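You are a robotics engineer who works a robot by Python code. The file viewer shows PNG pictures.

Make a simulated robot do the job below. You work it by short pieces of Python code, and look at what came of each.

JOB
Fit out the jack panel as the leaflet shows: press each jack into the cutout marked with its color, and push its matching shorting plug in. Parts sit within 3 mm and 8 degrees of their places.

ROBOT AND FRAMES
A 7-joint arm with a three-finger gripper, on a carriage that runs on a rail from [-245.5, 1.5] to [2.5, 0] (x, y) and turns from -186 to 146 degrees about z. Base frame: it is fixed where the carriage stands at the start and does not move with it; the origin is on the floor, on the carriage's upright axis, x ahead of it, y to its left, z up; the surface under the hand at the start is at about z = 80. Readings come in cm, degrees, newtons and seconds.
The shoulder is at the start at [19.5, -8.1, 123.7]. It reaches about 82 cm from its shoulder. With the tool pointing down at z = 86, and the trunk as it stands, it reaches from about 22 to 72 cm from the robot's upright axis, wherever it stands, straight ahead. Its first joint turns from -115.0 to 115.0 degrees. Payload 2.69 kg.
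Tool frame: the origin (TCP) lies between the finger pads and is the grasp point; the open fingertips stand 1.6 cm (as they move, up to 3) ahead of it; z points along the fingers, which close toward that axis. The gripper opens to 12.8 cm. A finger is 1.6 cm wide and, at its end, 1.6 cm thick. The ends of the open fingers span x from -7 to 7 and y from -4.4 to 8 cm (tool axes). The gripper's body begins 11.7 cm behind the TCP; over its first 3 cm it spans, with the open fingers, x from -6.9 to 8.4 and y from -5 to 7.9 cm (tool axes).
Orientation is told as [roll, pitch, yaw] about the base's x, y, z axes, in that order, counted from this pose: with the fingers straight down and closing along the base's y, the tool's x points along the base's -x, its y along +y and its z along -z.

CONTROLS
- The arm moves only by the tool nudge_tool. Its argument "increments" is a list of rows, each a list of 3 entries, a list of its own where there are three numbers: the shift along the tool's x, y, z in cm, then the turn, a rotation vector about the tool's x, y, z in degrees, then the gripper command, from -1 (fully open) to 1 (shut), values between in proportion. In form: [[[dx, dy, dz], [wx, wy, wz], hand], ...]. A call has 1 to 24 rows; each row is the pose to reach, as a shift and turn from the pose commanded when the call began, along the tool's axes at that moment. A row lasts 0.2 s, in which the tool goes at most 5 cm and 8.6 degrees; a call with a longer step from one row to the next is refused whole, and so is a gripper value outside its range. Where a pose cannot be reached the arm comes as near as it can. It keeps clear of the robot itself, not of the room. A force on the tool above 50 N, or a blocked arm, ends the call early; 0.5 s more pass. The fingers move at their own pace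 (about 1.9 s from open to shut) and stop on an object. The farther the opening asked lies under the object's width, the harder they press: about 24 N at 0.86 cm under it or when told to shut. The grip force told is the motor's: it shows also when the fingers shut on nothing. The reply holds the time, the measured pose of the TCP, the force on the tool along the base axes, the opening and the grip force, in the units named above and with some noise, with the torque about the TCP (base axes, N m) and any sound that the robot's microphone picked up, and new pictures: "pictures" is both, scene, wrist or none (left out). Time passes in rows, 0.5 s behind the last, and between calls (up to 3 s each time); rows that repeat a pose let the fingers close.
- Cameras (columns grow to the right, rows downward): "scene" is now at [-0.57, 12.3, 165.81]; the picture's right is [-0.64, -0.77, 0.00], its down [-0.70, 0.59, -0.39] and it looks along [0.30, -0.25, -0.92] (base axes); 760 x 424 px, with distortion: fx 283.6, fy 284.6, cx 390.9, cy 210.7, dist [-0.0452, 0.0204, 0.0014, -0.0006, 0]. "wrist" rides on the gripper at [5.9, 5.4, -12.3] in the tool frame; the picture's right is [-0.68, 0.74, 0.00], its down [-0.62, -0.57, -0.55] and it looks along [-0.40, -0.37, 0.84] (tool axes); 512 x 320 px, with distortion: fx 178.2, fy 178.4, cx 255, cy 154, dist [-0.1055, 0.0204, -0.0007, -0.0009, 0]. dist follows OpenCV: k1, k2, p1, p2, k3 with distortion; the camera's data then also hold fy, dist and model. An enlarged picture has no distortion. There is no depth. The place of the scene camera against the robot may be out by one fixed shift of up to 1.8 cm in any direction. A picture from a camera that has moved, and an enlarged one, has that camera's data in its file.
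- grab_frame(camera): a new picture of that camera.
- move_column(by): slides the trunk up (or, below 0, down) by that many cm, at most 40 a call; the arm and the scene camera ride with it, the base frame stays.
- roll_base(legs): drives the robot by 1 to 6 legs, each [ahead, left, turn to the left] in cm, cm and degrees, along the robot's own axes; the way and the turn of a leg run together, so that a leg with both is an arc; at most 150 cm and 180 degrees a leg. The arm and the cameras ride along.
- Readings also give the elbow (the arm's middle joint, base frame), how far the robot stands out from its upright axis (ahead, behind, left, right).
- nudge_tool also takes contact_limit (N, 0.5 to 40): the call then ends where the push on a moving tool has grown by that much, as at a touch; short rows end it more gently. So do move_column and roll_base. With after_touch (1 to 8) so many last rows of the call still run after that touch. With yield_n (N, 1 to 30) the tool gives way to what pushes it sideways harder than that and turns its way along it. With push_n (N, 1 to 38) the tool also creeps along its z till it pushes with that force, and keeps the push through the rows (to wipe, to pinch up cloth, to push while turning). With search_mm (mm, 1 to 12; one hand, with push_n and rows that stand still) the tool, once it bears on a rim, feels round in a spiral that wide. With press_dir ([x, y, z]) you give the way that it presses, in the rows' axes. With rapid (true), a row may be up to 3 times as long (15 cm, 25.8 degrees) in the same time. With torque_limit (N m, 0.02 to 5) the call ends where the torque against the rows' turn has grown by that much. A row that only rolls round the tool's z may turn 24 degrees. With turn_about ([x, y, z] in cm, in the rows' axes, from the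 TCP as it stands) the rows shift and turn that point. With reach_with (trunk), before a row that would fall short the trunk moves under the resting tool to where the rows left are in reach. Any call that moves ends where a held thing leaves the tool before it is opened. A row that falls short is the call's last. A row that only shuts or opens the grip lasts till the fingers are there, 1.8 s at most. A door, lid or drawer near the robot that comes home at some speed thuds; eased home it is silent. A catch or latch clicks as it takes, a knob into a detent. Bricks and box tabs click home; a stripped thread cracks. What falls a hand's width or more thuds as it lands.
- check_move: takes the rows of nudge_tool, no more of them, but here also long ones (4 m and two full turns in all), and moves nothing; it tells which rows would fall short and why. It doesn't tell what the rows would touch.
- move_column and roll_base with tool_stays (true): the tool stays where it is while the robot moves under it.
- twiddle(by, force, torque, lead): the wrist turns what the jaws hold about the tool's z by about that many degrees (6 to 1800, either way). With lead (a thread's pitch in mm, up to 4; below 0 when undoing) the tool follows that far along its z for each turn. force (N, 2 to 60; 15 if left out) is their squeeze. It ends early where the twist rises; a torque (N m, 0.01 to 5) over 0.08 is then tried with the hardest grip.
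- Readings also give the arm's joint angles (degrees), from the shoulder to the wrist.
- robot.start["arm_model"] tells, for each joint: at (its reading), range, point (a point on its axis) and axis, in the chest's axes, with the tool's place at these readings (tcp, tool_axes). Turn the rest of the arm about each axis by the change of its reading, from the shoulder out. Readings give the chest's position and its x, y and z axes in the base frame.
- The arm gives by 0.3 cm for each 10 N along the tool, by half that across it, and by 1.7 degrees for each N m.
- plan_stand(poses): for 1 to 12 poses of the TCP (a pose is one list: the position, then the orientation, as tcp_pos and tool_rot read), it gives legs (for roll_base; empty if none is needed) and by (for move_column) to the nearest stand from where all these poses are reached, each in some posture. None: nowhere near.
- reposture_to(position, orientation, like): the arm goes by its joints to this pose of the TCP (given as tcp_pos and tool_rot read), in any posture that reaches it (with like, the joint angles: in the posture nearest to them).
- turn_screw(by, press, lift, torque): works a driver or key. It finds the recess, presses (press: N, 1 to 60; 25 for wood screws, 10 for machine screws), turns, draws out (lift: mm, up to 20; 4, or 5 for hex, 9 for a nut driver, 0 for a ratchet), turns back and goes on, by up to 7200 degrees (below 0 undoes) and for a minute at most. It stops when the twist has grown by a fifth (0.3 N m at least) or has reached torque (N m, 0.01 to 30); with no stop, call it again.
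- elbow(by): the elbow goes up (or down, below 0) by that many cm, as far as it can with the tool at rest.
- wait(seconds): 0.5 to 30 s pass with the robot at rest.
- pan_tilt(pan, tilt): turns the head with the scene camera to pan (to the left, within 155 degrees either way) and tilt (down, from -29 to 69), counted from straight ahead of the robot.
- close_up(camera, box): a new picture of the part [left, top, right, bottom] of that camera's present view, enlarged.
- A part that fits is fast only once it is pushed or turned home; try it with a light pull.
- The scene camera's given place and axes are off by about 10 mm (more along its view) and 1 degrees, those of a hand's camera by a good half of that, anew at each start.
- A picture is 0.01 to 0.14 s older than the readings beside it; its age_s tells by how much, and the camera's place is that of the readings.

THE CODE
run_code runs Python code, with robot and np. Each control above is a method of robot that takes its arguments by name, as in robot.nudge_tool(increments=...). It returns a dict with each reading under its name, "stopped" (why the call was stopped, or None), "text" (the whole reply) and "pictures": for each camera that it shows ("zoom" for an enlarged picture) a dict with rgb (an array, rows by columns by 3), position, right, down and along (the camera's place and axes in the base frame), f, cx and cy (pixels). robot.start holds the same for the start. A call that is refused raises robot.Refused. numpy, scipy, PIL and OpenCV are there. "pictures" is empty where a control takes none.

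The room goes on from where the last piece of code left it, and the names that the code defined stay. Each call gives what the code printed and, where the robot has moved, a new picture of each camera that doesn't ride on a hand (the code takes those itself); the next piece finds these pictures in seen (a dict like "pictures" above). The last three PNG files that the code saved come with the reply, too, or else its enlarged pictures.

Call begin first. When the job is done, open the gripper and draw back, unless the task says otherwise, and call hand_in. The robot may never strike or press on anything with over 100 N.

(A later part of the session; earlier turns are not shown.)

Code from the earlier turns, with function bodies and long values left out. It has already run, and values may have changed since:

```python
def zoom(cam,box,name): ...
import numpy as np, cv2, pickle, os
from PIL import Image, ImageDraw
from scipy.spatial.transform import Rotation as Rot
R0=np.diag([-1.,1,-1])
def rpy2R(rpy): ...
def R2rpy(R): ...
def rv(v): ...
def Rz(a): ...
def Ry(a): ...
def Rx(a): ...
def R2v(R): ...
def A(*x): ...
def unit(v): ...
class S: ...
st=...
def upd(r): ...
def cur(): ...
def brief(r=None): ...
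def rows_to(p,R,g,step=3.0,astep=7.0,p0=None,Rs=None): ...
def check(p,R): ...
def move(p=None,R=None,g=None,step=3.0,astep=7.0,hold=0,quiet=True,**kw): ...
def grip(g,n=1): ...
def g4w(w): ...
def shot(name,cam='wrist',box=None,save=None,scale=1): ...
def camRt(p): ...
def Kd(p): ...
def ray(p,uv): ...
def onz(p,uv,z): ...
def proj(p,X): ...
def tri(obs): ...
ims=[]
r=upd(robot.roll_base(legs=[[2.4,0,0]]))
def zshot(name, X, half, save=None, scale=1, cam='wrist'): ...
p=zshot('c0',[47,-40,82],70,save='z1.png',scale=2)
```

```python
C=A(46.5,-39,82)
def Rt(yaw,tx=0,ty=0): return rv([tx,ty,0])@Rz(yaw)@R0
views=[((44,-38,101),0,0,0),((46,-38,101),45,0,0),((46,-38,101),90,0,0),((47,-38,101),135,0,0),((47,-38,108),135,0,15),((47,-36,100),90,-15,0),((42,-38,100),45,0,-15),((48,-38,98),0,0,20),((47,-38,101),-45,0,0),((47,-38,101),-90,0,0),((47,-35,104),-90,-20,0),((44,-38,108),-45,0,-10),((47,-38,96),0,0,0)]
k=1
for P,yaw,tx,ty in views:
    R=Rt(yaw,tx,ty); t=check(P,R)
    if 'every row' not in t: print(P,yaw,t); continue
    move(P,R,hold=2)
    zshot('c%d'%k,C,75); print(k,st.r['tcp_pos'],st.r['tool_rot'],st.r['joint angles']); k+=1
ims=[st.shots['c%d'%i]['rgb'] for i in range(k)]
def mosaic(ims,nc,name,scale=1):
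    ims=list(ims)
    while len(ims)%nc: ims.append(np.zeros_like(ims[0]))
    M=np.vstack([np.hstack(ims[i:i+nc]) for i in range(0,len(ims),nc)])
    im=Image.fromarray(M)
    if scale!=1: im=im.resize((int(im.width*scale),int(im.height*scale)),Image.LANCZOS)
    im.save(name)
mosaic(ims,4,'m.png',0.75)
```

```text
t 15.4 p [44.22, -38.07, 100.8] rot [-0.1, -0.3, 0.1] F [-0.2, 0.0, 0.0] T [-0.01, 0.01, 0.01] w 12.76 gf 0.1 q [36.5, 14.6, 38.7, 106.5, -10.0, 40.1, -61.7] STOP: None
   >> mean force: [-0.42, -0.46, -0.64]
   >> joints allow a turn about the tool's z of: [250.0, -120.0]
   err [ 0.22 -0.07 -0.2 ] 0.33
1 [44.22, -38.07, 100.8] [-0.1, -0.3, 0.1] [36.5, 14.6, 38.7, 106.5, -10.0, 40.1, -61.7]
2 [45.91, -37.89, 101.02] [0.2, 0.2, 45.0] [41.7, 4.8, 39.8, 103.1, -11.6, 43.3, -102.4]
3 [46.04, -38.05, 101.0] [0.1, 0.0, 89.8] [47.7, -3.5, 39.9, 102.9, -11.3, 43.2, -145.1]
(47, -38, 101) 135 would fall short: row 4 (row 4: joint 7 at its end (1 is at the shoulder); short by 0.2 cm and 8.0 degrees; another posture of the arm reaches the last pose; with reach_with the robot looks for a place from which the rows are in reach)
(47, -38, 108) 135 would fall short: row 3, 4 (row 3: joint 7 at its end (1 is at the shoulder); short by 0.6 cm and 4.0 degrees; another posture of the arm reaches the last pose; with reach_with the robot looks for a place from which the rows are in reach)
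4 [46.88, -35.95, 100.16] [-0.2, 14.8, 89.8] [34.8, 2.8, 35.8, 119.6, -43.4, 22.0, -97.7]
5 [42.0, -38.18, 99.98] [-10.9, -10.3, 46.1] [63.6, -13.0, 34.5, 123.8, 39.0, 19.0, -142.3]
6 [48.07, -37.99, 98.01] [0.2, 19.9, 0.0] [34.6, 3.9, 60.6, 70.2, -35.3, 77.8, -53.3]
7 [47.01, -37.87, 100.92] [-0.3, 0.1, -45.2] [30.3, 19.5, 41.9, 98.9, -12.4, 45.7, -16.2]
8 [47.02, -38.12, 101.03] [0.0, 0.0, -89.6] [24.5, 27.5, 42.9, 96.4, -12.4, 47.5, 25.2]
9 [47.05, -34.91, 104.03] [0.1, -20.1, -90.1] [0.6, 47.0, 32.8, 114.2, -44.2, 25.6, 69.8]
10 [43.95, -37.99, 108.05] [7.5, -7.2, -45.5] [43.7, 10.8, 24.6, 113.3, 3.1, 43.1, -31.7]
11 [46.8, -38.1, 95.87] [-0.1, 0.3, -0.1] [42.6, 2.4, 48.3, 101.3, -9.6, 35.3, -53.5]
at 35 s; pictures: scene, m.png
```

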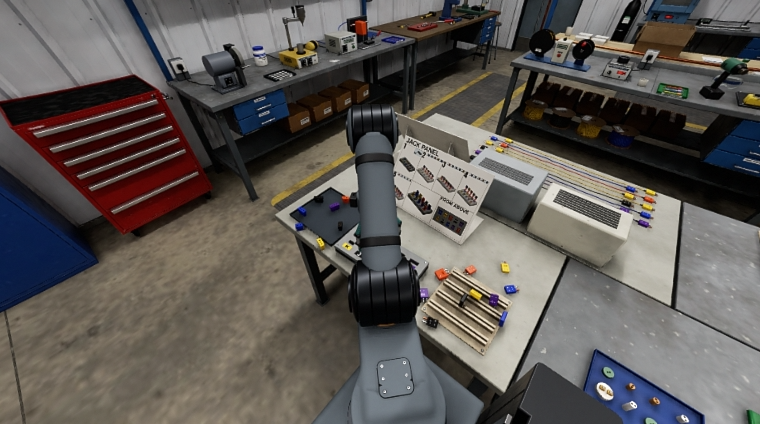

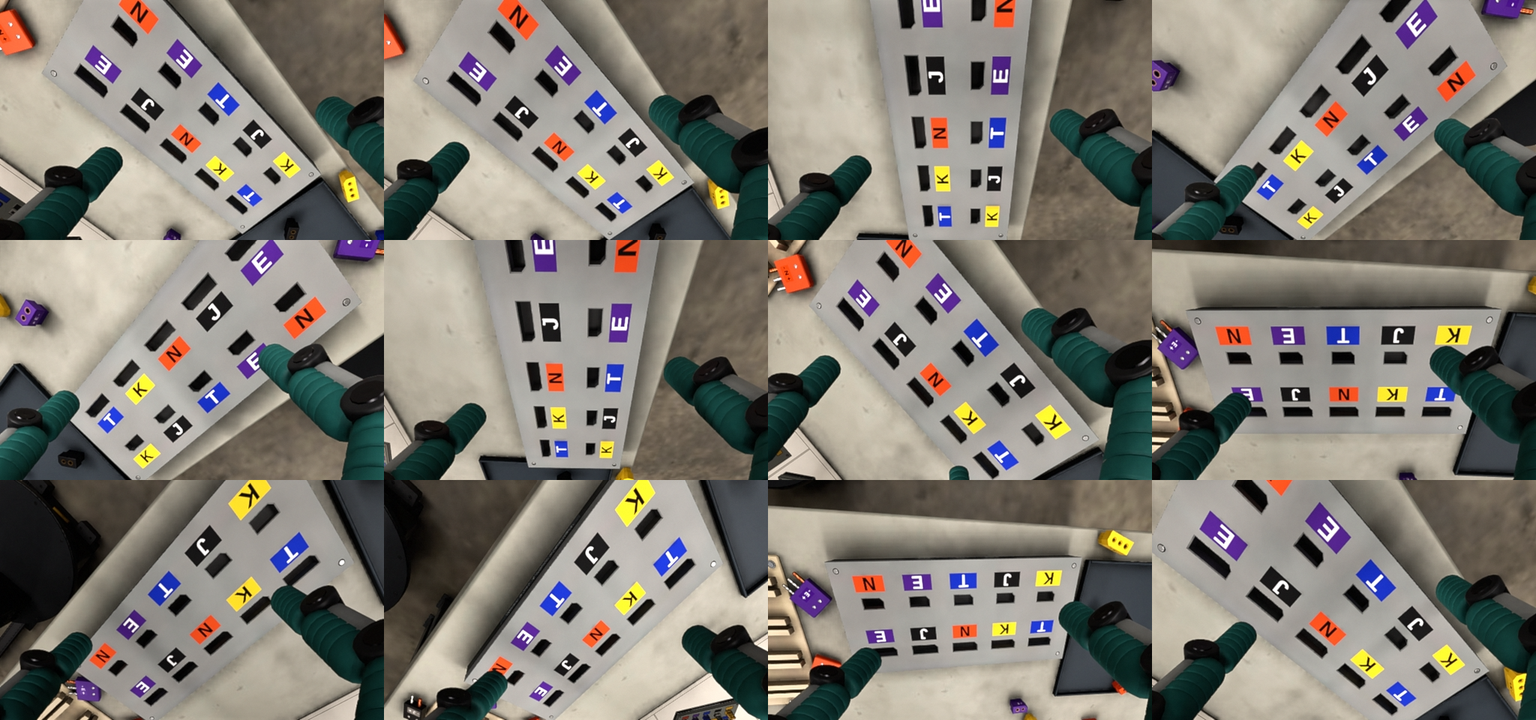

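```python
def rect(p,x0,x1,y0,y1,z,res=40,interp=cv2.INTER_CUBIC):
    # top view: +x to the right, +y up
    xs=x0+(np.arange(int(round((x1-x0)*res))))/res; ys=y1-(np.arange(int(round((y1-y0)*res))))/res
    X,Y=np.meshgrid(xs,ys); P=np.c_[X.ravel(),Y.ravel(),np.full(X.size,z)]
    return warp(p,P,X.shape,interp)
def warp(p,P,shape,interp=cv2.INTER_CUBIC):
    Rc,c=camRt(p); K,d=Kd(p); Q=(P-c)@Rc
    x=Q[:,0]/Q[:,2]; y=Q[:,1]/Q[:,2]; r2=x*x+y*y
    k=1+d[0]*r2+d[1]*r2**2+d[4]*r2**3
    u=K[0,0]*(x*k+2*d[2]*x*y+d[3]*(r2+2*x*x))+K[0,2]; v=K[1,1]*(y*k+d[2]*(r2+2*y*y)+2*d[3]*x*y)+K[1,2]
    u[Q[:,2]<=0]=-100
    return cv2.remap(p['rgb'],u.reshape(shape).astype('f'),v.reshape(shape).astype('f'),interp)
ims=[rect(st.shots['c%d'%i],29,65,-50,-30,82,res=14) for i in range(12)]
mosaic(ims,3,'m.png')
```

```text
at 35 s; pictures: m.png
```

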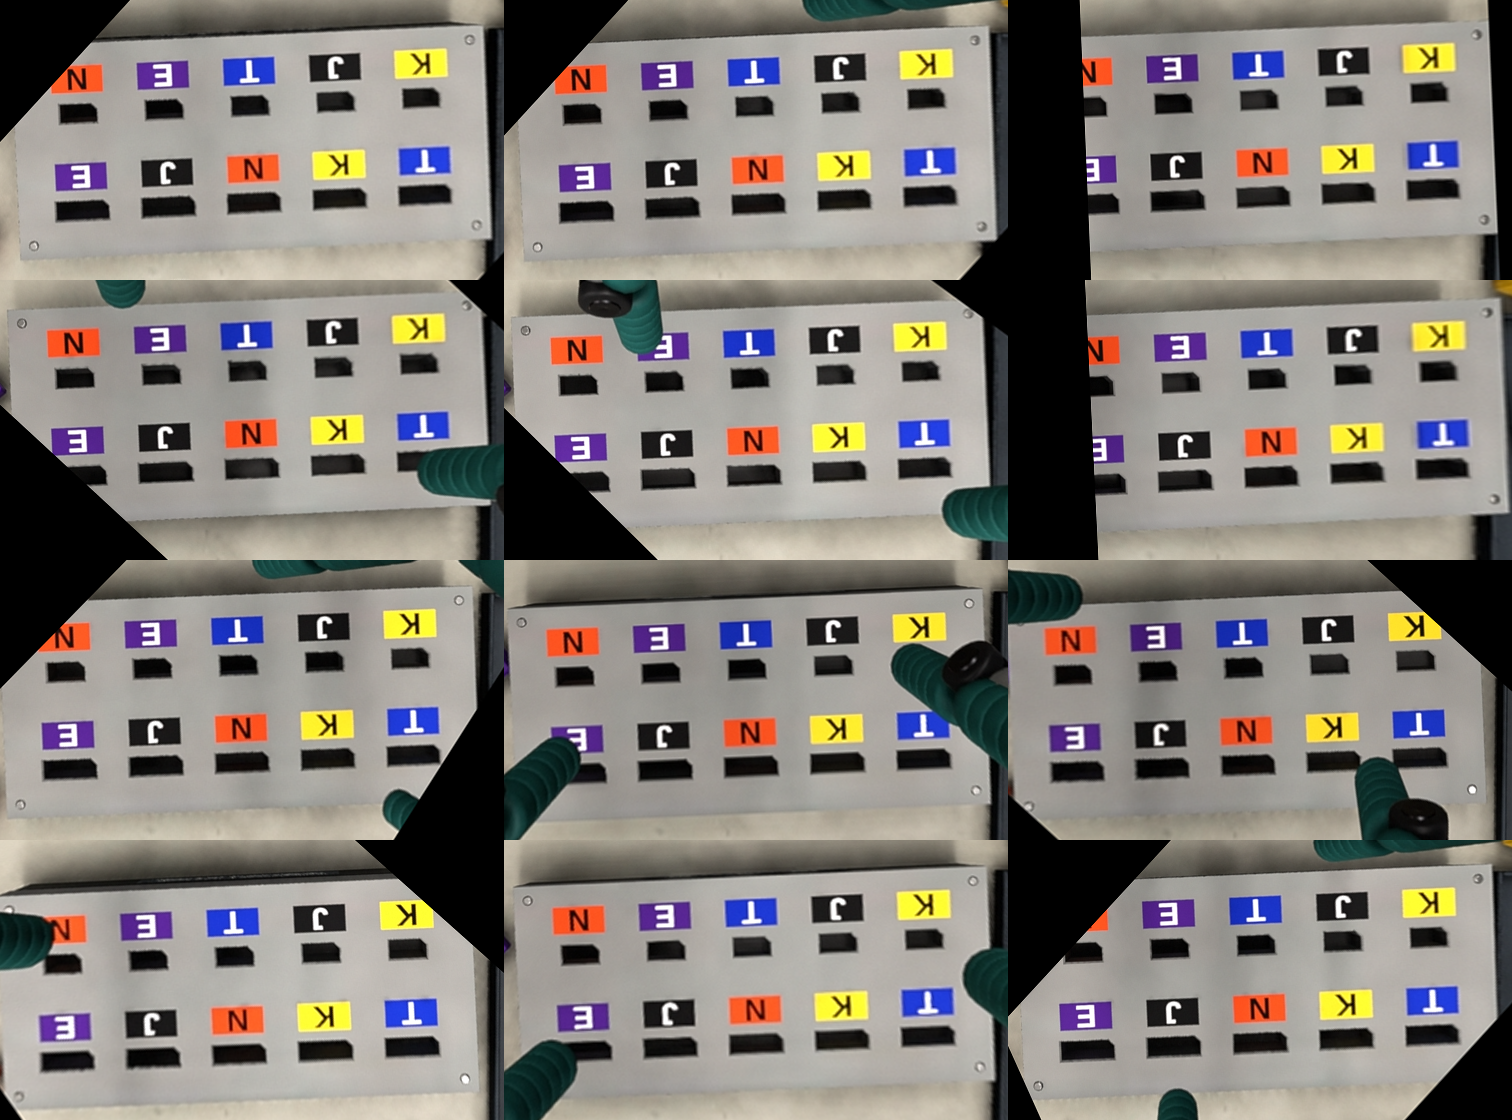

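```python
from scipy import ndimage as ndi
from scipy.optimize import least_squares
names=['N2','E2','T2','J2','K2','E3','J3','N3','K3','T3']
lab0={}
for i in range(5):
    lab0[names[i]]=A(29+(77+86*i)/14,-30-(78-3.7*i)/14); lab0[names[5+i]]=A(29+(81+86*i)/14,-30-(177-3.9*i)/14)
def labels(p,z=82,res=40,lab=lab0):
    im=rect(p,28,66,-50,-30,z,res).astype(float)
    valid=rect(dict(p,rgb=np.full_like(p['rgb'],255)),28,66,-50,-30,z,res)[...,0]>250
    out={}
    for n,c in lab.items():
        u=int((c[0]-28)*res); v=int((-30-c[1])*res)
        sub=im[max(0,v-90):v+90,u-120:u+120]; va=valid[max(0,v-90):v+90,u-120:u+120]; v0=max(0,v-90)
        sat=sub.max(2)-sub.min(2); gm=(sat<20)&(sub.mean(2)>100)&va
        if gm.sum()<3000: continue
        g=np.median(sub[gm],0)
        ch={'N':2,'K':2,'E':1,'T':0,'J':1}[n[0]]
        d=g[ch]-sub[...,ch]
        m=d>0.5*np.percentile(d[50:130,70:170],75)
        m=ndi.binary_fill_holes(ndi.binary_closing(m,iterations=2))
        L,nn=ndi.label(m)
        l=L[v-v0,120]
        if l==0: continue
        mm=L==l; area=mm.sum()/res**2
        cnt=cv2.findContours(mm.astype('u1'),cv2.RETR_EXTERNAL,cv2.CHAIN_APPROX_NONE)[0][0]
        (cx,cy),(w,h),a=cv2.minAreaRect(cnt); w,h=max(w,h)/res,min(w,h)/res
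        if not(3.45<w<3.95 and 1.8<h<2.25 and area>0.9*w*h) or not va[ndi.binary_dilation(mm,iterations=3)].all(): continue
        yy,xx=np.nonzero(mm)
        X=A(28+(xx.mean()+u-120)/res,-30-(yy.mean()+v0)/res,z)
        out[n]=proj(p,X)[0]
    return out
obs={i:labels(st.shots['c%d'%i]) for i in range(12)}
print({i:list(o) for i,o in obs.items()})
def corr(p,x):
    Rc,c=camRt(p); U,_,Vt=np.linalg.svd(Rc); Rc=U@Vt
    R2=Rc@rv(x[3:6]); c2=c+Rc@x[:3]
    q=dict(p); q['right'],q['down'],q['along']=R2.T; q['position']=c2
    return q
def resf(x,free=False):
    P=x[6:36].reshape(10,3); r=[]
    for i,o in obs.items():
        q=corr(st.shots['c%d'%i],x[:6])
        for n,uv in o.items(): r+=list(proj(q,P[names.index(n)])[0]-uv)
    return np.array(r)
x0=np.r_[np.zeros(6),np.array([list(lab0[n])+[82] for n in names]).ravel()]
sol=least_squares(resf,x0,loss='soft_l1')
print(sol.x[:6],np.sqrt(np.mean(sol.fun**2)));print(sol.x[6:].reshape(10,3))
k=0
for i,o in obs.items():
    e=sol.fun[k:k+2*len(o)].reshape(-1,2);k+=2*len(o);print(i,e.mean(0),e.std(0))
```

```text
{0: ['E3', 'E2', 'J3', 'T2', 'N3', 'J2', 'K3', 'K2'], 1: ['E3', 'E2', 'J3', 'T2', 'N3', 'J2', 'K3', 'K2'], 2: ['E2', 'J3', 'T2', 'N3', 'J2', 'K3', 'K2', 'T3'], 3: [], 4: ['N2', 'J3', 'T2', 'N3', 'J2', 'K3', 'K2', 'T3'], 5: ['E2', 'J3', 'T2', 'N3', 'J2', 'K3', 'K2'], 6: ['E3', 'E2', 'J3', 'T2', 'N3', 'J2', 'K3', 'K2', 'T3'], 7: ['N2', 'E2', 'J3', 'T2', 'N3', 'J2', 'K3', 'K2'], 8: ['N2', 'E3', 'E2', 'J3', 'T2', 'N3', 'J2', 'K3', 'T3'], 9: ['E3', 'E2', 'J3', 'T2', 'N3', 'J2', 'K3', 'T3'], 10: ['N2', 'E3', 'E2', 'J3', 'T2', 'N3', 'J2', 'K3', 'K2'], 11: ['E3', 'E2', 'J3', 'T2', 'N3', 'J2', 'K3', 'K2', 'T3']}
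[ 0.155  0.335 -1.639 -0.133 -0.379 -0.136] 0.6862586787003141
[[ 33.991 -35.123  84.124]
 [ 40.074 -34.918  84.099]
 [ 46.123 -34.658  84.08 ]
 [ 52.181 -34.407  84.051]
 [ 58.366 -34.158  83.817]
 [ 34.267 -42.021  84.117]
 [ 40.35  -41.771  84.121]
 [ 46.406 -41.522  84.076]
 [ 52.467 -41.275  84.031]
 [ 58.505 -41.029  83.989]]
0 [-0.315 -0.879] [0.141 0.295]
1 [ 0.166 -1.294] [0.063 0.253]
2 [ 1.111 -0.23 ] [0.161 0.34 ]
code13:51: RuntimeWarning: Mean of empty slice.
  e=sol.fun[k:k+2*len(o)].reshape(-1,2);k+=2*len(o);print(i,e.mean(0),e.std(0))
numpy/_core/_methods.py:136: RuntimeWarning: invalid value encountered in divide
  ret = um.true_divide(
numpy/_core/_methods.py:222: RuntimeWarning: Degrees of freedom <= 0 for slice
  ret = _var(a, axis=axis, dtype=dtype, out=out, ddof=ddof,
numpy/_core/_methods.py:180: RuntimeWarning: invalid value encountered in divide
  arrmean = um.true_divide(arrmean, div, out=arrmean,
numpy/_core/_methods.py:211: RuntimeWarning: invalid value encountered in divide
  ret = um.true_divide(
3 [nan nan] [nan nan]
4 [-0.906 -0.268] [0.25  0.116]
5 [0.303 0.169] [0.076 0.129]
6 [0.595 0.855] [0.244 0.328]
7 [-0.491 -0.26 ] [0.253 0.159]
8 [-0.413 -0.332] [0.256 0.336]
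9 [0.505 0.255] [0.189 0.317]
10 [0.014 1.056] [0.208 0.186]
11 [-0.41   0.764] [0.436 0.481]
at 35 s; pictures: none, as the robot has not moved
```

```python
move([40,-45,100],Rt(45),hold=1)
def fpos(w,k,z):
    a=np.radians([90,-30,210][k]); r=w/2+0.8
    return A(r*np.cos(a),r*np.sin(a),z)
def T2W(X,p=None):
    tp,tR=cur() if p is None else (p['tp'],p['tR'])
    return np.array(X)@tR.T+tp
ims=[]
for j,g in enumerate([-1,-0.3,0.3,0.65]):
    r=grip(g,2); w=r['grip_width']; print(w)
    for k in range(3):
        p=zshot('f%d_%d'%(j,k),T2W(fpos(w,k,1.2)),28); ims.append(p['rgb'])
mosaic(ims,3,'m.png')
```

```text
t 36.6 p [40.28, -44.82, 100.09] rot [0.1, -0.2, 45.3] F [0.4, -0.9, 0.6] T [-0.02, 0.04, -0.01] w 12.76 gf 0.0 q [57.0, -3.2, 43.4, 98.5, -11.3, 44.4, -110.8] STOP: None
   >> joints allow a turn about the tool's z of: [300.0, -60.0]
   err [0.28 0.18 0.09] 0.37
12.76
8.27
4.48
2.29
at 40 s; pictures: scene, m.png
```

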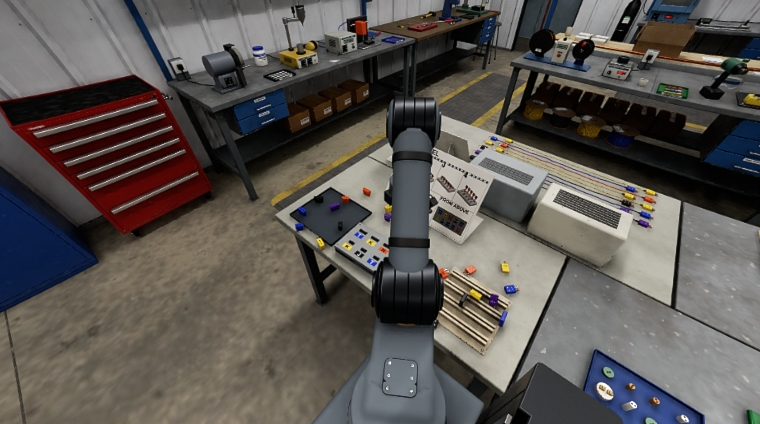

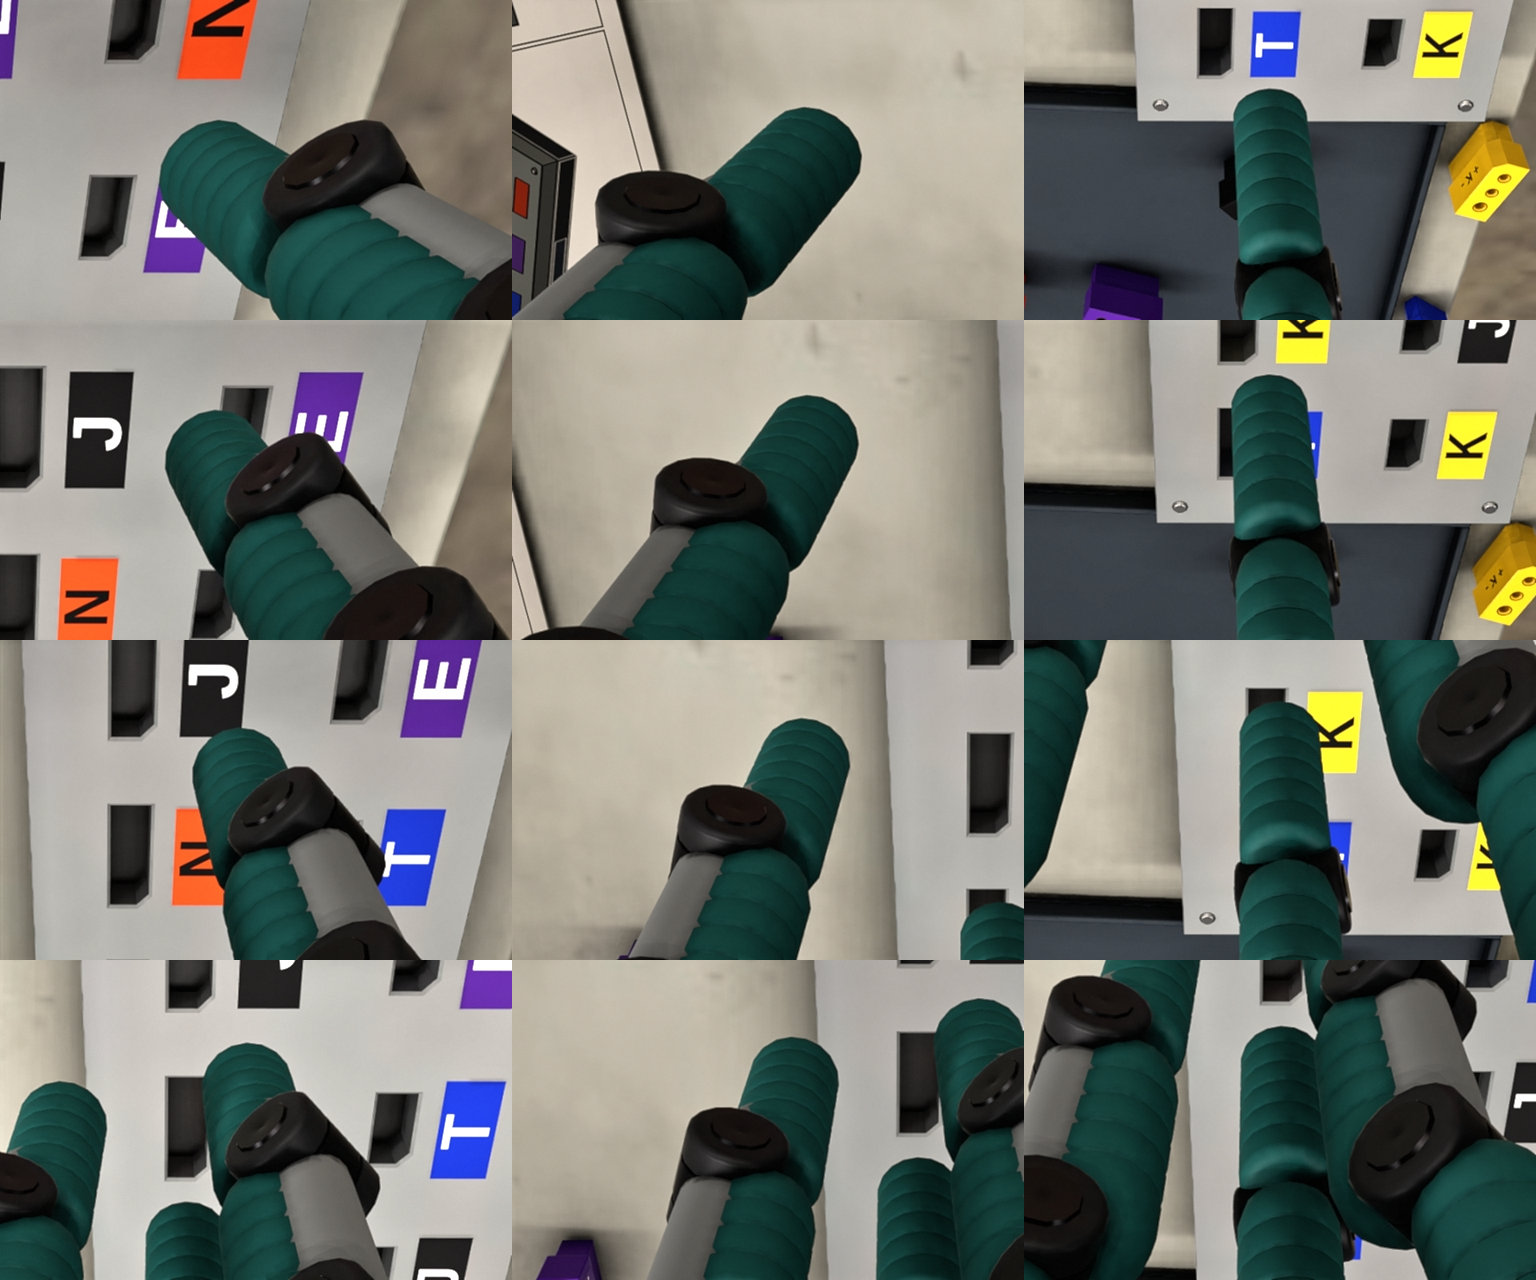

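```python
def greenmask(im):
    im=cv2.GaussianBlur(im.astype('f'),(0,0),0.8)
    return (im[...,1]-im[...,0]>0.45*im[...,1])&(im[...,1]>20)&(im[...,2]<1.15*im[...,1])&(im[...,2]>0.6*im[...,1])
fobs={}
vis=[]
for j in range(4):
    for k in range(3):
        p=st.shots['f%d_%d'%(j,k)]; im=p['rgb']
        m=ndi.binary_opening(ndi.binary_fill_holes(greenmask(im)),iterations=2)
        cs=cv2.findContours(m.astype('u1'),cv2.RETR_LIST,cv2.CHAIN_APPROX_NONE)[0]
        pts=np.vstack([c[:,0] for c in cs])
        br=ndi.maximum_filter(im.min(2),7)[pts[:,1],pts[:,0]]>120
        near=(abs(pts[:,0]-265)<(110 if j<3 else 75))&(pts[:,1]>40)&(pts[:,1]<215)
        pts=pts[br&near].astype(float)
        # subpixel: move along the gradient to the half level of the red channel
        R_=cv2.GaussianBlur(im[...,0].astype('f'),(0,0),0.6); G=cv2.GaussianBlur(im[...,0].astype('f'),(0,0),2)
        gx=cv2.Sobel(G,cv2.CV_32F,1,0);gy=cv2.Sobel(G,cv2.CV_32F,0,1)
        out=[]
        for u,v in pts:
            n=unit([gx[int(v),int(u)],gy[int(v),int(u)]]); s=np.linspace(-4,6,41)
            pr=ndi.map_coordinates(R_,[v+s*n[1],u+s*n[0]],order=1); h=(pr[0]+pr[-1])/2
            i=np.argmax(pr>h); out.append([u+s[i]*n[0],v+s[i]*n[1]])
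        fobs[j,k]=np.array(out)[::2]
def tool_cam(p,x):
    q=corr(p,x); Rc,c=camRt(q)
    return p['tR'].T@Rc, p['tR'].T@(c-p['tp'])
# nominal mount, averaged over all shots
Ms=[tool_cam(st.shots[n],np.zeros(6)) for n in st.shots if n[0] in 'cf']
Rm0=Rot.from_matrix(np.array([m[0] for m in Ms])).mean().as_matrix(); cm0=np.mean([m[1] for m in Ms],0)
print(Rm0,cm0,np.std([m[1] for m in Ms],0))
def fres(xc,zt,rad,dr):
    Rm=Rm0@rv(xc[3:6]); cm=cm0+Rm0@xc[:3]; r=[]
    for (j,k),pts in fobs.items():
        p=st.shots['f%d_%d'%(j,k)]
        v=np.c_[(pts[:,0]-p['cx'])/p['f'],(pts[:,1]-p['cy'])/p['f'],np.ones(len(pts))]@Rm.T; v/=np.linalg.norm(v,axis=1,keepdims=True)
        a=fpos(p['gw']+2*dr,k,0)
        zs=np.linspace(-2,zt[j],60); Q=a+np.outer(zs,[0,0,1])-cm
        d=np.linalg.norm(np.cross(v[:,None,:],Q[None]),axis=2).min(1)
        r.append((d-rad)*50)
    return np.concatenate(r)
s2=least_squares(lambda x:fres(x[:6],x[6:10],x[10],0),np.r_[np.zeros(6),0.8,1.8,2.1,2.2,0.8],loss='soft_l1',f_scale=0.5)
print(s2.x,np.median(abs(s2.fun)))
s2=least_squares(lambda x:fres(x[:6],np.r_[0.8,x[7:10]],x[10],0),s2.x,loss='soft_l1',f_scale=0.5)
print(s2.x,np.median(abs(s2.fun)))
```

```text
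[[-0.677 -0.615 -0.404]
 [ 0.736 -0.567 -0.37 ]
 [-0.001 -0.548  0.836]] [  5.994   5.454 -12.337] [0.118 0.079 0.068]
[ 0.048  0.154 -1.24  -0.121 -0.265 -0.259  1.167  2.302  2.589  2.516  0.787] 0.4502309029873641
[ 0.048  0.355 -1.547 -0.121 -0.262 -0.258  1.368  1.935  2.222  2.149  0.787] 0.45049649945139436
at 40 s; pictures: none, as the robot has not moved
```

```python
def corr_t(p,x):
    Rm=Rm0@rv(x[3:6]); cm=cm0+Rm0@x[:3]
    q=dict(p); q['right'],q['down'],q['along']=(p['tR']@Rm).T; q['position']=p['tp']+p['tR']@cm
    return q
obs={i:o for i,o in obs.items() if o}
def resf2(x,cf):
    P=x[6:36].reshape(10,3); r=[]
    for i,o in obs.items():
        q=cf(st.shots['c%d'%i],x[:6])
        for n,uv in o.items(): r+=list(proj(q,P[names.index(n)])[0]-uv)
    return np.array(r)
for cf in (corr,corr_t):
    so=least_squares(resf2,sol.x,loss='soft_l1',args=(cf,))
    print(so.x[:6],np.sqrt(np.mean(so.fun**2)),so.x[6:].reshape(10,3).mean(0))
for i in range(12):
    p=st.shots['c%d'%i]; Rm,cm=tool_cam(p,np.zeros(6)); print(i,cm-cm0,R2v(Rm0.T@Rm))
for n in ['f0_0','f1_0','f2_0','f3_0']:
    p=st.shots[n]; Rm,cm=tool_cam(p,np.zeros(6)); print(n,cm-cm0,R2v(Rm0.T@Rm),p['tp'],p['position'])
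```

```text
[ 0.155  0.335 -1.639 -0.133 -0.379 -0.136] 0.6862586628592525 [ 46.273 -38.088  84.051]
[ 0.243 -0.027 -0.865 -0.321 -0.167 -1.554] 0.5354770870256957 [ 46.245 -38.081  83.831]
0 [-0.198 -0.065  0.027] [-0.102 -0.066 -0.071]
1 [-0.039 -0.075 -0.084] [-0.066 -0.062 -0.045]
2 [ 0.038 -0.171  0.087] [ 0.013 -0.143 -0.081]
3 [-0.075  0.008 -0.113] [-0.027 -0.102 -0.155]
4 [0.064 0.004 0.111] [-0.101  0.015 -0.032]
5 [-0.067 -0.143  0.115] [ 0.096  0.161 -0.192]
6 [0.056 0.059 0.019] [ 0.167 -0.146 -0.096]
7 [-0.155 -0.08  -0.091] [-0.022 -0.009 -0.05 ]
8 [-0.092  0.008  0.057] [-0.012 -0.152 -0.028]
9 [-0.164 -0.209  0.086] [-0.045  0.003 -0.137]
10 [-0.079  0.051  0.037] [-0.021 -0.105 -0.062]
11 [-0.06   0.115 -0.002] [-0.037 -0.01  -0.063]
f0_0 [0.183 0.044 0.036] [-0.004  0.077  0.014] [ 40.23 -44.83 100.09] [ 31.96 -45.34 112.38]
f1_0 [0.173 0.034 0.027] [0.064 0.082 0.134] [ 40.23 -44.83 100.09] [ 31.96 -45.34 112.38]
f2_0 [-0.053  0.04  -0.073] [-0.004  0.023  0.095] [ 40.06 -44.98  99.98] [ 31.96 -45.34 112.38]
f3_0 [-0.046  0.047 -0.073] [-0.004  0.023  0.095] [ 40.07 -44.98  99.98] [ 31.96 -45.34 112.38]
at 40 s; pictures: none, as the robot has not moved
```

```python
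grip(-1)
move([47,-38,99],Rt(-45),hold=1)
ex=[]
for i,d in enumerate([(0,0,0),(0,0,0),(0,0,0),(0.1,0,0),(0.1,0,0),(0.1,0,0),(-0.3,0,0),(0,0,1),(0,0,-1),(0,0,0),(2,0,0),(-2,0,0),(0,0,0)]):
    p0,Rs=cur(); dd=Rs.T@A(*d)
    r=upd(robot.nudge_tool(increments=[[list(dd),[0,0,0],-1]]*2))
    p=zshot('e%d'%i,C,70)
    o=labels(corr(p,sol.x[:6]),z=84.05,lab={n:sol.x[6:].reshape(10,3)[k,:2] for k,n in enumerate(names)})
    q=corr(p,sol.x[:6]); e=np.array([onz(q,uv,84.05)-sol.x[6:].reshape(10,3)[names.index(n)] for n,uv in o.items()])
    print(d,r['tcp_pos'],r['tool_rot'],p['position'],p['along'],len(o),e.mean(0)[:2] if len(o) else None,r['joint angles'])
```

```text
(0, 0, 0) [47.04, -37.99, 99.08] [0.0, -0.1, -45.3] [ 46.71 -29.99 111.44] [ 0.023 -0.547 -0.837] 7 [ 0.045 -0.004] [36.2, 11.5, 43.9, 100.7, -10.4, 41.0, -13.3]
(0, 0, 0) [47.03, -38.0, 99.08] [0.0, -0.1, -45.3] [ 46.7  -29.99 111.44] [ 0.024 -0.547 -0.837] 7 [0.045 0.003] [36.2, 11.5, 43.9, 100.7, -10.4, 41.0, -13.4]
(0, 0, 0) [47.03, -38.0, 99.08] [0.0, -0.1, -45.3] [ 46.7  -29.99 111.44] [ 0.024 -0.547 -0.837] 7 [0.051 0.006] [36.2, 11.5, 43.9, 100.7, -10.4, 41.0, -13.4]
(0.1, 0, 0) [47.25, -38.04, 98.92] [0.0, 0.0, -45.3] [ 46.78 -30.09 111.35] [ 0.023 -0.547 -0.837] 7 [-0.042 -0.073] [36.2, 11.5, 44.1, 100.3, -10.5, 41.3, -13.3]
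(0.1, 0, 0) [47.2, -37.97, 99.06] [0.0, -0.1, -45.3] [ 46.87 -30.04 111.38] [ 0.023 -0.549 -0.836] 7 [-0.031 -0.151] [36.1, 11.4, 44.1, 100.3, -10.5, 41.3, -13.2]
(0.1, 0, 0) [47.35, -37.95, 99.1] [0.0, 0.0, -45.3] [ 46.97 -29.98 111.27] [ 0.023 -0.547 -0.837] 7 [0.036 0.061] [36.1, 11.4, 44.3, 100.0, -10.5, 41.5, -13.2]
(-0.3, 0, 0) [47.14, -37.87, 99.14] [0.0, -0.1, -45.3] [ 46.85 -29.96 111.32] [ 0.024 -0.548 -0.836] 7 [ 0.107 -0.023] [36.1, 11.5, 43.9, 100.7, -10.4, 40.9, -13.3]
(0, 0, 1) [47.04, -37.95, 99.99] [0.0, -0.1, -45.3] [ 46.63 -29.9  112.44] [ 0.025 -0.548 -0.836] 7 [0.022 0.09 ] [36.3, 11.4, 42.5, 100.5, -10.9, 42.8, -13.8]
(0, 0, -1) [47.12, -37.98, 99.11] [0.0, -0.1, -45.3] [ 46.74 -29.96 111.34] [ 0.023 -0.548 -0.836] 7 [ 0.001 -0.015] [36.1, 11.6, 43.9, 100.7, -10.4, 41.1, -13.3]
(0, 0, 0) [47.16, -37.82, 99.06] [0.0, -0.1, -45.3] [ 46.72 -29.91 111.45] [ 0.025 -0.548 -0.836] 7 [ 0.025 -0.056] [36.1, 11.6, 43.9, 100.8, -10.4, 41.0, -13.2]
(2, 0, 0) [49.05, -37.89, 99.09] [0.1, 0.2, -45.2] [ 48.76 -29.91 111.32] [ 0.02  -0.547 -0.837] 8 [0.022 0.031] [35.3, 10.4, 46.1, 95.6, -11.6, 44.7, -12.1]
(-2, 0, 0) [47.19, -37.8, 98.99] [0.1, 0.1, -45.1] [ 46.88 -30.   111.29] [ 0.019 -0.548 -0.836] 7 [ 0.081 -0.061] [36.0, 11.7, 44.0, 100.4, -10.6, 41.3, -13.2]
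(0, 0, 0) [47.19, -37.79, 99.0] [0.1, 0.2, -45.1] [ 46.89 -29.99 111.3 ] [ 0.019 -0.548 -0.836] 7 [ 0.082 -0.069] [36.0, 11.6, 44.1, 100.3, -10.7, 41.5, -13.2]
at 53 s; pictures: scene, 166_zoom.png, 169_zoom.png, 172_zoom.png
```

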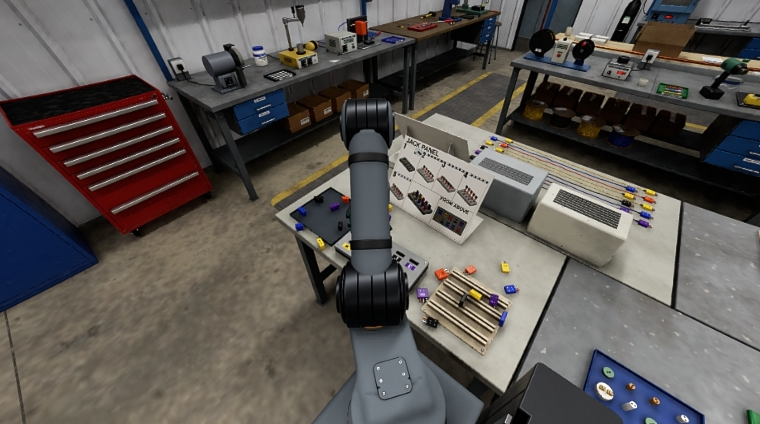

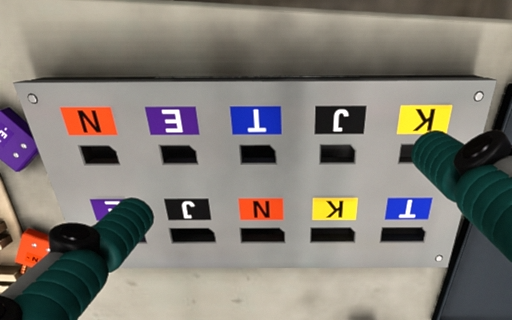

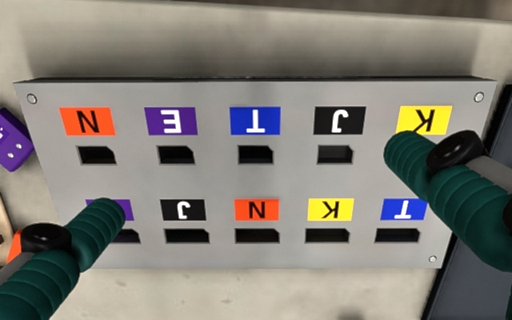

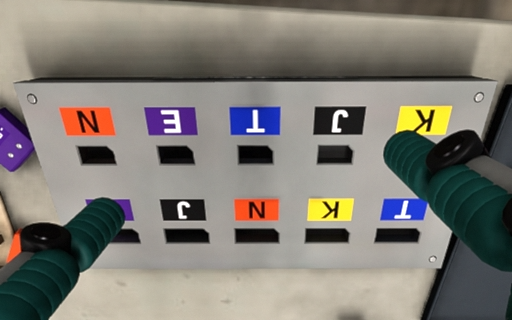

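```python
ns=['w0','w1']+['c%d'%i for i in range(12)]+['e%d'%i for i in (0,3,4,5,6,7,8,9,10,11)]+['f0_0','f2_0']
Ms=[tool_cam(st.shots[n],np.zeros(6)) for n in ns]
Rm0=Rot.from_matrix(np.array([m[0] for m in Ms])).mean().as_matrix(); cm0=np.mean([m[1] for m in Ms],0); print(Rm0,cm0)
def toolpose(p):
    Rc,c=camRt(p if 'raw' not in p else p['raw']); U,_,Vt=np.linalg.svd(Rc); Rc=U@Vt
    R2=Rc@Rm0.T; R=Rot.from_matrix(np.array([R2,p['tR']])).mean().as_matrix()
    return (p['tp']+c-R@cm0)/2,R
def setcam(p,tp,tR,x):
    Rm=Rm0@rv(x[3:6]); cm=cm0+Rm0@x[:3]
    q=dict(p); q['right'],q['down'],q['along']=(tR@Rm).T; q['position']=tp+tR@cm
    return q
P0=sol.x[6:].reshape(10,3)
labd={n:P0[k,:2] for k,n in enumerate(names)}
vs=['c%d'%i for i in range(12)]+['e%d'%i for i in (0,3,4,5,6,7,8,10,11)]
obs2={v:labels(corr(st.shots[v],sol.x[:6]),z=84.05,lab=labd) for v in vs}
tps={v:toolpose(st.shots[v]) for v in vs}
def panelpts(y):
    c=y[:3]; R=Rz(y[3]); return np.array([c+R@A((i%5-2)*y[4],y[5]/2*(1 if i<5 else -1),0) for i in range(10)])
def resj(x):
    xc=x[:6]; P=panelpts(x[6:12]); r=[]; dv=x[17:].reshape(-1,6)
    for v,d in zip(vs,dv):
        tp,tR=tps[v]; q=setcam(st.shots[v],tp+d[:3],rv(d[3:])@tR,xc)
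        if obs2[v]:
            r.append(((proj(q,P[[names.index(n) for n in obs2[v]]])-np.array(list(obs2[v].values())))/0.2).ravel())
        r.append(d/A(.045,.045,.045,.06,.06,.06))
    r.append(fres(xc,x[12:16],x[16],0)*0.3)
    return np.concatenate(r)
x0=np.r_[sol.x[:6],46.27,-38.08,84,2.3,6.05,6.87,0.8,1.9,2.2,2.15,0.79,np.zeros(6*len(vs))]
sj=least_squares(resj,x0,loss='soft_l1',max_nfev=25)
print(sj.x[:6],sj.x[6:12],sj.x[12:17]); print(sj.x[17:].reshape(-1,6).std(0))
J=sj.jac; cov=np.linalg.inv(J.T@J); print(np.sqrt(np.diag(cov))[:17])
```

```text
[[-0.676 -0.616 -0.404]
 [ 0.737 -0.566 -0.371]
 [-0.    -0.548  0.836]] [  5.934   5.384 -12.314]
[ 0.025 -0.012 -1.337 -0.543 -0.167 -0.125] [ 46.275 -38.064  84.072   2.478   5.996   6.792] [1.112 2.226 2.522 2.457 0.79 ]
[0.036 0.047 0.038 0.016 0.011 0.033]
[0.014 0.065 0.09  0.054 0.045 0.035 0.015 0.02  0.095 0.044 0.015 0.016 0.107 0.107 0.108 0.107 0.003]
at 53 s; pictures: none, as the robot has not moved
```

```python
XC=sj.x[:6].copy(); PAN=sj.x[6:12].copy()
lib=r'''
def fix(p):
    if p.get('fixed') or p['cam']!='wrist': return p
    tp,tR=toolpose(p); q=setcam(p,tp,tR,XC); q['tp'],q['tR']=tp,tR; q['fixed']=True
    return q
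_shot=shot if '_shot' not in globals() else _shot
def shot(name,cam='wrist',box=None,save=None,scale=1):
    p=fix(_shot(name,cam,box,save,scale))
    if cam=='wrist' and getattr(st,'useest',False) and st.est is not None:
        q=setcam(p,st.est[0],st.est[1],XC); q['tp'],q['tR']=st.est[0].copy(),st.est[1].copy(); p=q
    st.shots[name]=p
    return p
'''
exec(lib)
RP=Rz(PAN[3]); CP=PAN[:3].copy()
def P2W(X): return np.array(X,float)@RP.T+CP
def W2P(X): return (np.array(X,float)-CP)@RP
def rectP(p,x0,x1,y0,y1,z=0,res=40):
    xs=x0+np.arange(int(round((x1-x0)*res)))/res; ys=y1-np.arange(int(round((y1-y0)*res)))/res
    X,Y=np.meshgrid(xs,ys); return warp(p,P2W(np.c_[X.ravel(),Y.ravel(),np.full(X.size,z)]),X.shape)
dv=sj.x[17:].reshape(-1,6); ims=[]
for v,d in zip(vs,dv):
    tp,tR=tps[v]; q=setcam(st.shots[v],tp+d[:3],rv(d[3:])@tR,XC); q['fixed']=True; st.shots['q'+v]=q
    im=rectP(q,-18,18,-10,7,0,42).astype('f'); im[im.sum(2)==0]=np.nan; ims.append(im)
med=np.nan_to_num(np.nanmedian(np.array(ims[:12]),0)).astype('u1'); Image.fromarray(med).save('m.png'); panel_med=med
print(med.shape)
```

```text
(714, 1512, 3)
at 53 s; pictures: m.png
```

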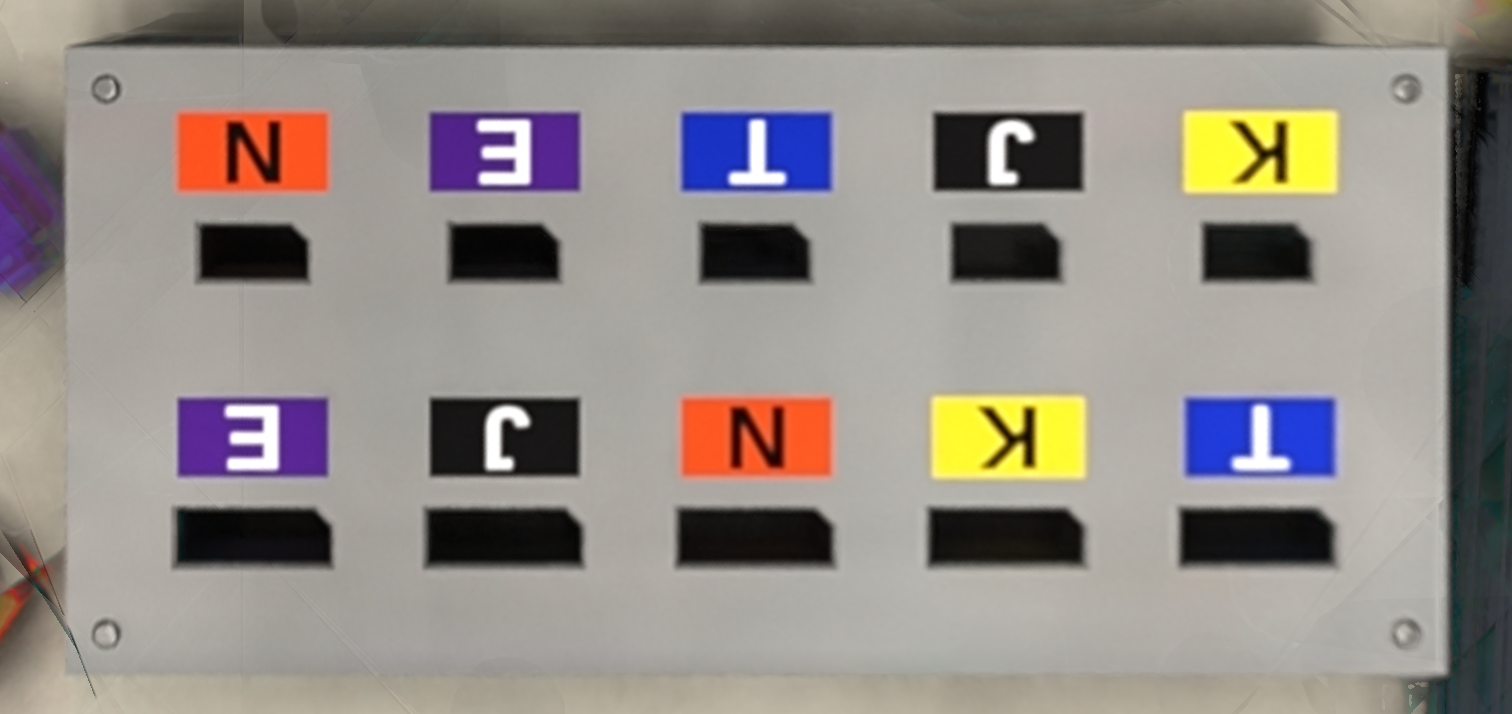

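```python
lib=r'''
AM=robot.start['arm_model']
_at=np.array(AM['at']); _pt=np.array(AM['point']); _ax=np.array(AM['axis']); _ax/=np.linalg.norm(_ax,axis=1,keepdims=True)
_rg=np.array(AM['range']); _tcp=np.array(AM['tcp']); _tR=np.array(AM['tool_axes']).T
def fk(q,chest=None,cR=None,full=False):
    if chest is None: chest=A(2.3,0,st.r['chest position'][2]) if abs(st.r['robot x, y, heading'][0]-2.4)<0.6 else np.array(st.r['chest position'])
    if cR is None: cR=Rz(st.r['robot x, y, heading'][2])
    R=cR.copy(); t=np.array(chest,float).copy(); pts=[]
    for i in range(7):
        pts.append(R@_pt[i]+t)
        Ri=rv(_ax[i]*(q[i]-_at[i])); t=t+R@(_pt[i]-Ri@_pt[i]); R=R@Ri
    return (R@_tcp+t,R@_tR,np.array(pts)) if full else (R@_tcp+t,R@_tR)
def ik(p,R,q0=None,chest=None,cR=None,w=0.002):
    q0=np.array(st.r['joint angles'] if q0 is None else q0,float); q0=np.clip(q0,_rg[:,0]+0.1,_rg[:,1]-0.1)
    def f(q):
        a,b=fk(q,chest,cR); return np.r_[a-p,R2v(b.T@R)*0.5,(q-q0)*w]
    s=least_squares(f,q0,bounds=(_rg[:,0],_rg[:,1]),max_nfev=60)
    return s.x,np.linalg.norm(s.fun[:6])
st.cmd=None
def cmdpose():
    if st.cmd is None: st.cmd=cur()
    return st.cmd
def nudge(rows,**kw):
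    p0,Rs=cmdpose()
    r=upd(robot.nudge_tool(increments=rows,**kw))
    pm,Rm=cur(); pp=p0+Rs@np.array(rows[-1][0]); Rp=Rs@rv(rows[-1][1])
    e=np.linalg.norm(pm-pp); ea=np.linalg.norm(R2v(Rp.T@Rm))
    special=any(k in kw for k in ('push_n','yield_n','search_mm','turn_about'))
    if r['stopped'] or special or e>0.8 or ea>3: st.cmd=(pm,Rm)
    elif np.linalg.norm(r['ft_force'])>3 : st.cmd=(pp,Rp)
    else:
        k=0.3 if np.linalg.norm(rows[-1][0])<4 and np.linalg.norm(rows[-1][1])<10 else 0.6
        if not np.any(rows[-1][0]) and not np.any(rows[-1][1]): k=0
        st.cmd=(pp+k*(pm-pp),Rp@rv(k*R2v(Rp.T@Rm)))
    st.grip=rows[-1][2]
    return r
def move(p=None,R=None,g=None,step=3.0,astep=7.0,hold=0,quiet=True,**kw):
    p0,Rs=cmdpose()
    if p is None: p=p0
    if R is None: R=Rs
    if g is not None: st.grip=g
    p=np.array(p,float)
    for it in range(12):
        p0,Rs=cmdpose()
        rows=rows_to(p,R,st.grip,step,astep,p0,Rs)
        last=len(rows)+hold<=24
        rows=(rows+[rows[-1]]*hold) if last else rows[:min(24,len(rows)-1)]
        r=nudge(rows,**kw)
        if r['stopped'] or last: break
    pe,Re=cur()
    e=np.linalg.norm(pe-p); ea=np.linalg.norm(R2v(Re.T@R))
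    if not quiet or (r['stopped'] and 'contact_limit' not in kw) or (not r['stopped'] and (e>0.45 or ea>1.5)):
        brief(r); print('   err',pe-p,round(ea,2))
    return r
def rel(d,**kw): return move(cmdpose()[0]+np.array(d,float),**kw)
def grip(g,n=1): return nudge([[[0,0,0],[0,0,0],float(g)]]*n)
def ok(p,R):
    t=check(p,R)
    if 'every row' not in t: print('NO',p,R2rpy(R),t); return False
    return True
def go(p,R,**kw):
    if not ok(p,R): raise RuntimeError('unreachable')
    return move(p,R,**kw)
def column(by,**kw):
    r=upd(robot.move_column(by=by,**kw)); st.cmd=None
    if r['stopped']: brief(r)
    return r
def lean(az,tilt,yaw):
    # tool z leans by tilt toward azimuth az (tips outward); yaw is the turn before leaning
    a=np.radians(az); return rv(tilt*A(np.sin(a),-np.cos(a),0))@Rz(yaw)@R0
'''
open('lib2.py','w').write(lib); exec(lib)
print(fk(st.r['joint angles'])[0],cur()[0],R2v(fk(st.r['joint angles'])[1].T@cur()[1]))
go([55,-36,102],Rt(-90))
R=lean(-25,30,-160); print(R[:,2])
go([72,-38,100],R,quiet=False)
p=shot('t0',save='w.png',scale=2)
```

```text
[ 47.215 -37.927  99.024] [ 47.19 -37.79  99.  ] [-0.082  0.071 -0.049]
[ 0.453 -0.211 -0.866]
t 57.1 p [72.05, -38.02, 99.87] rot [22.3, 20.5, -155.9] F [0.1, 0.0, -0.2] T [0.01, -0.02, -0.05] w 12.81 gf 0.1 q [11.3, 27.8, 59.1, 73.5, 15.3, 22.6, 97.1] STOP: None
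   >> joints allow a turn about the tool's z of: [80.0, -300.0]
   err [ 0.05 -0.02 -0.13] 0.23
at 57 s; pictures: scene, w.png
```

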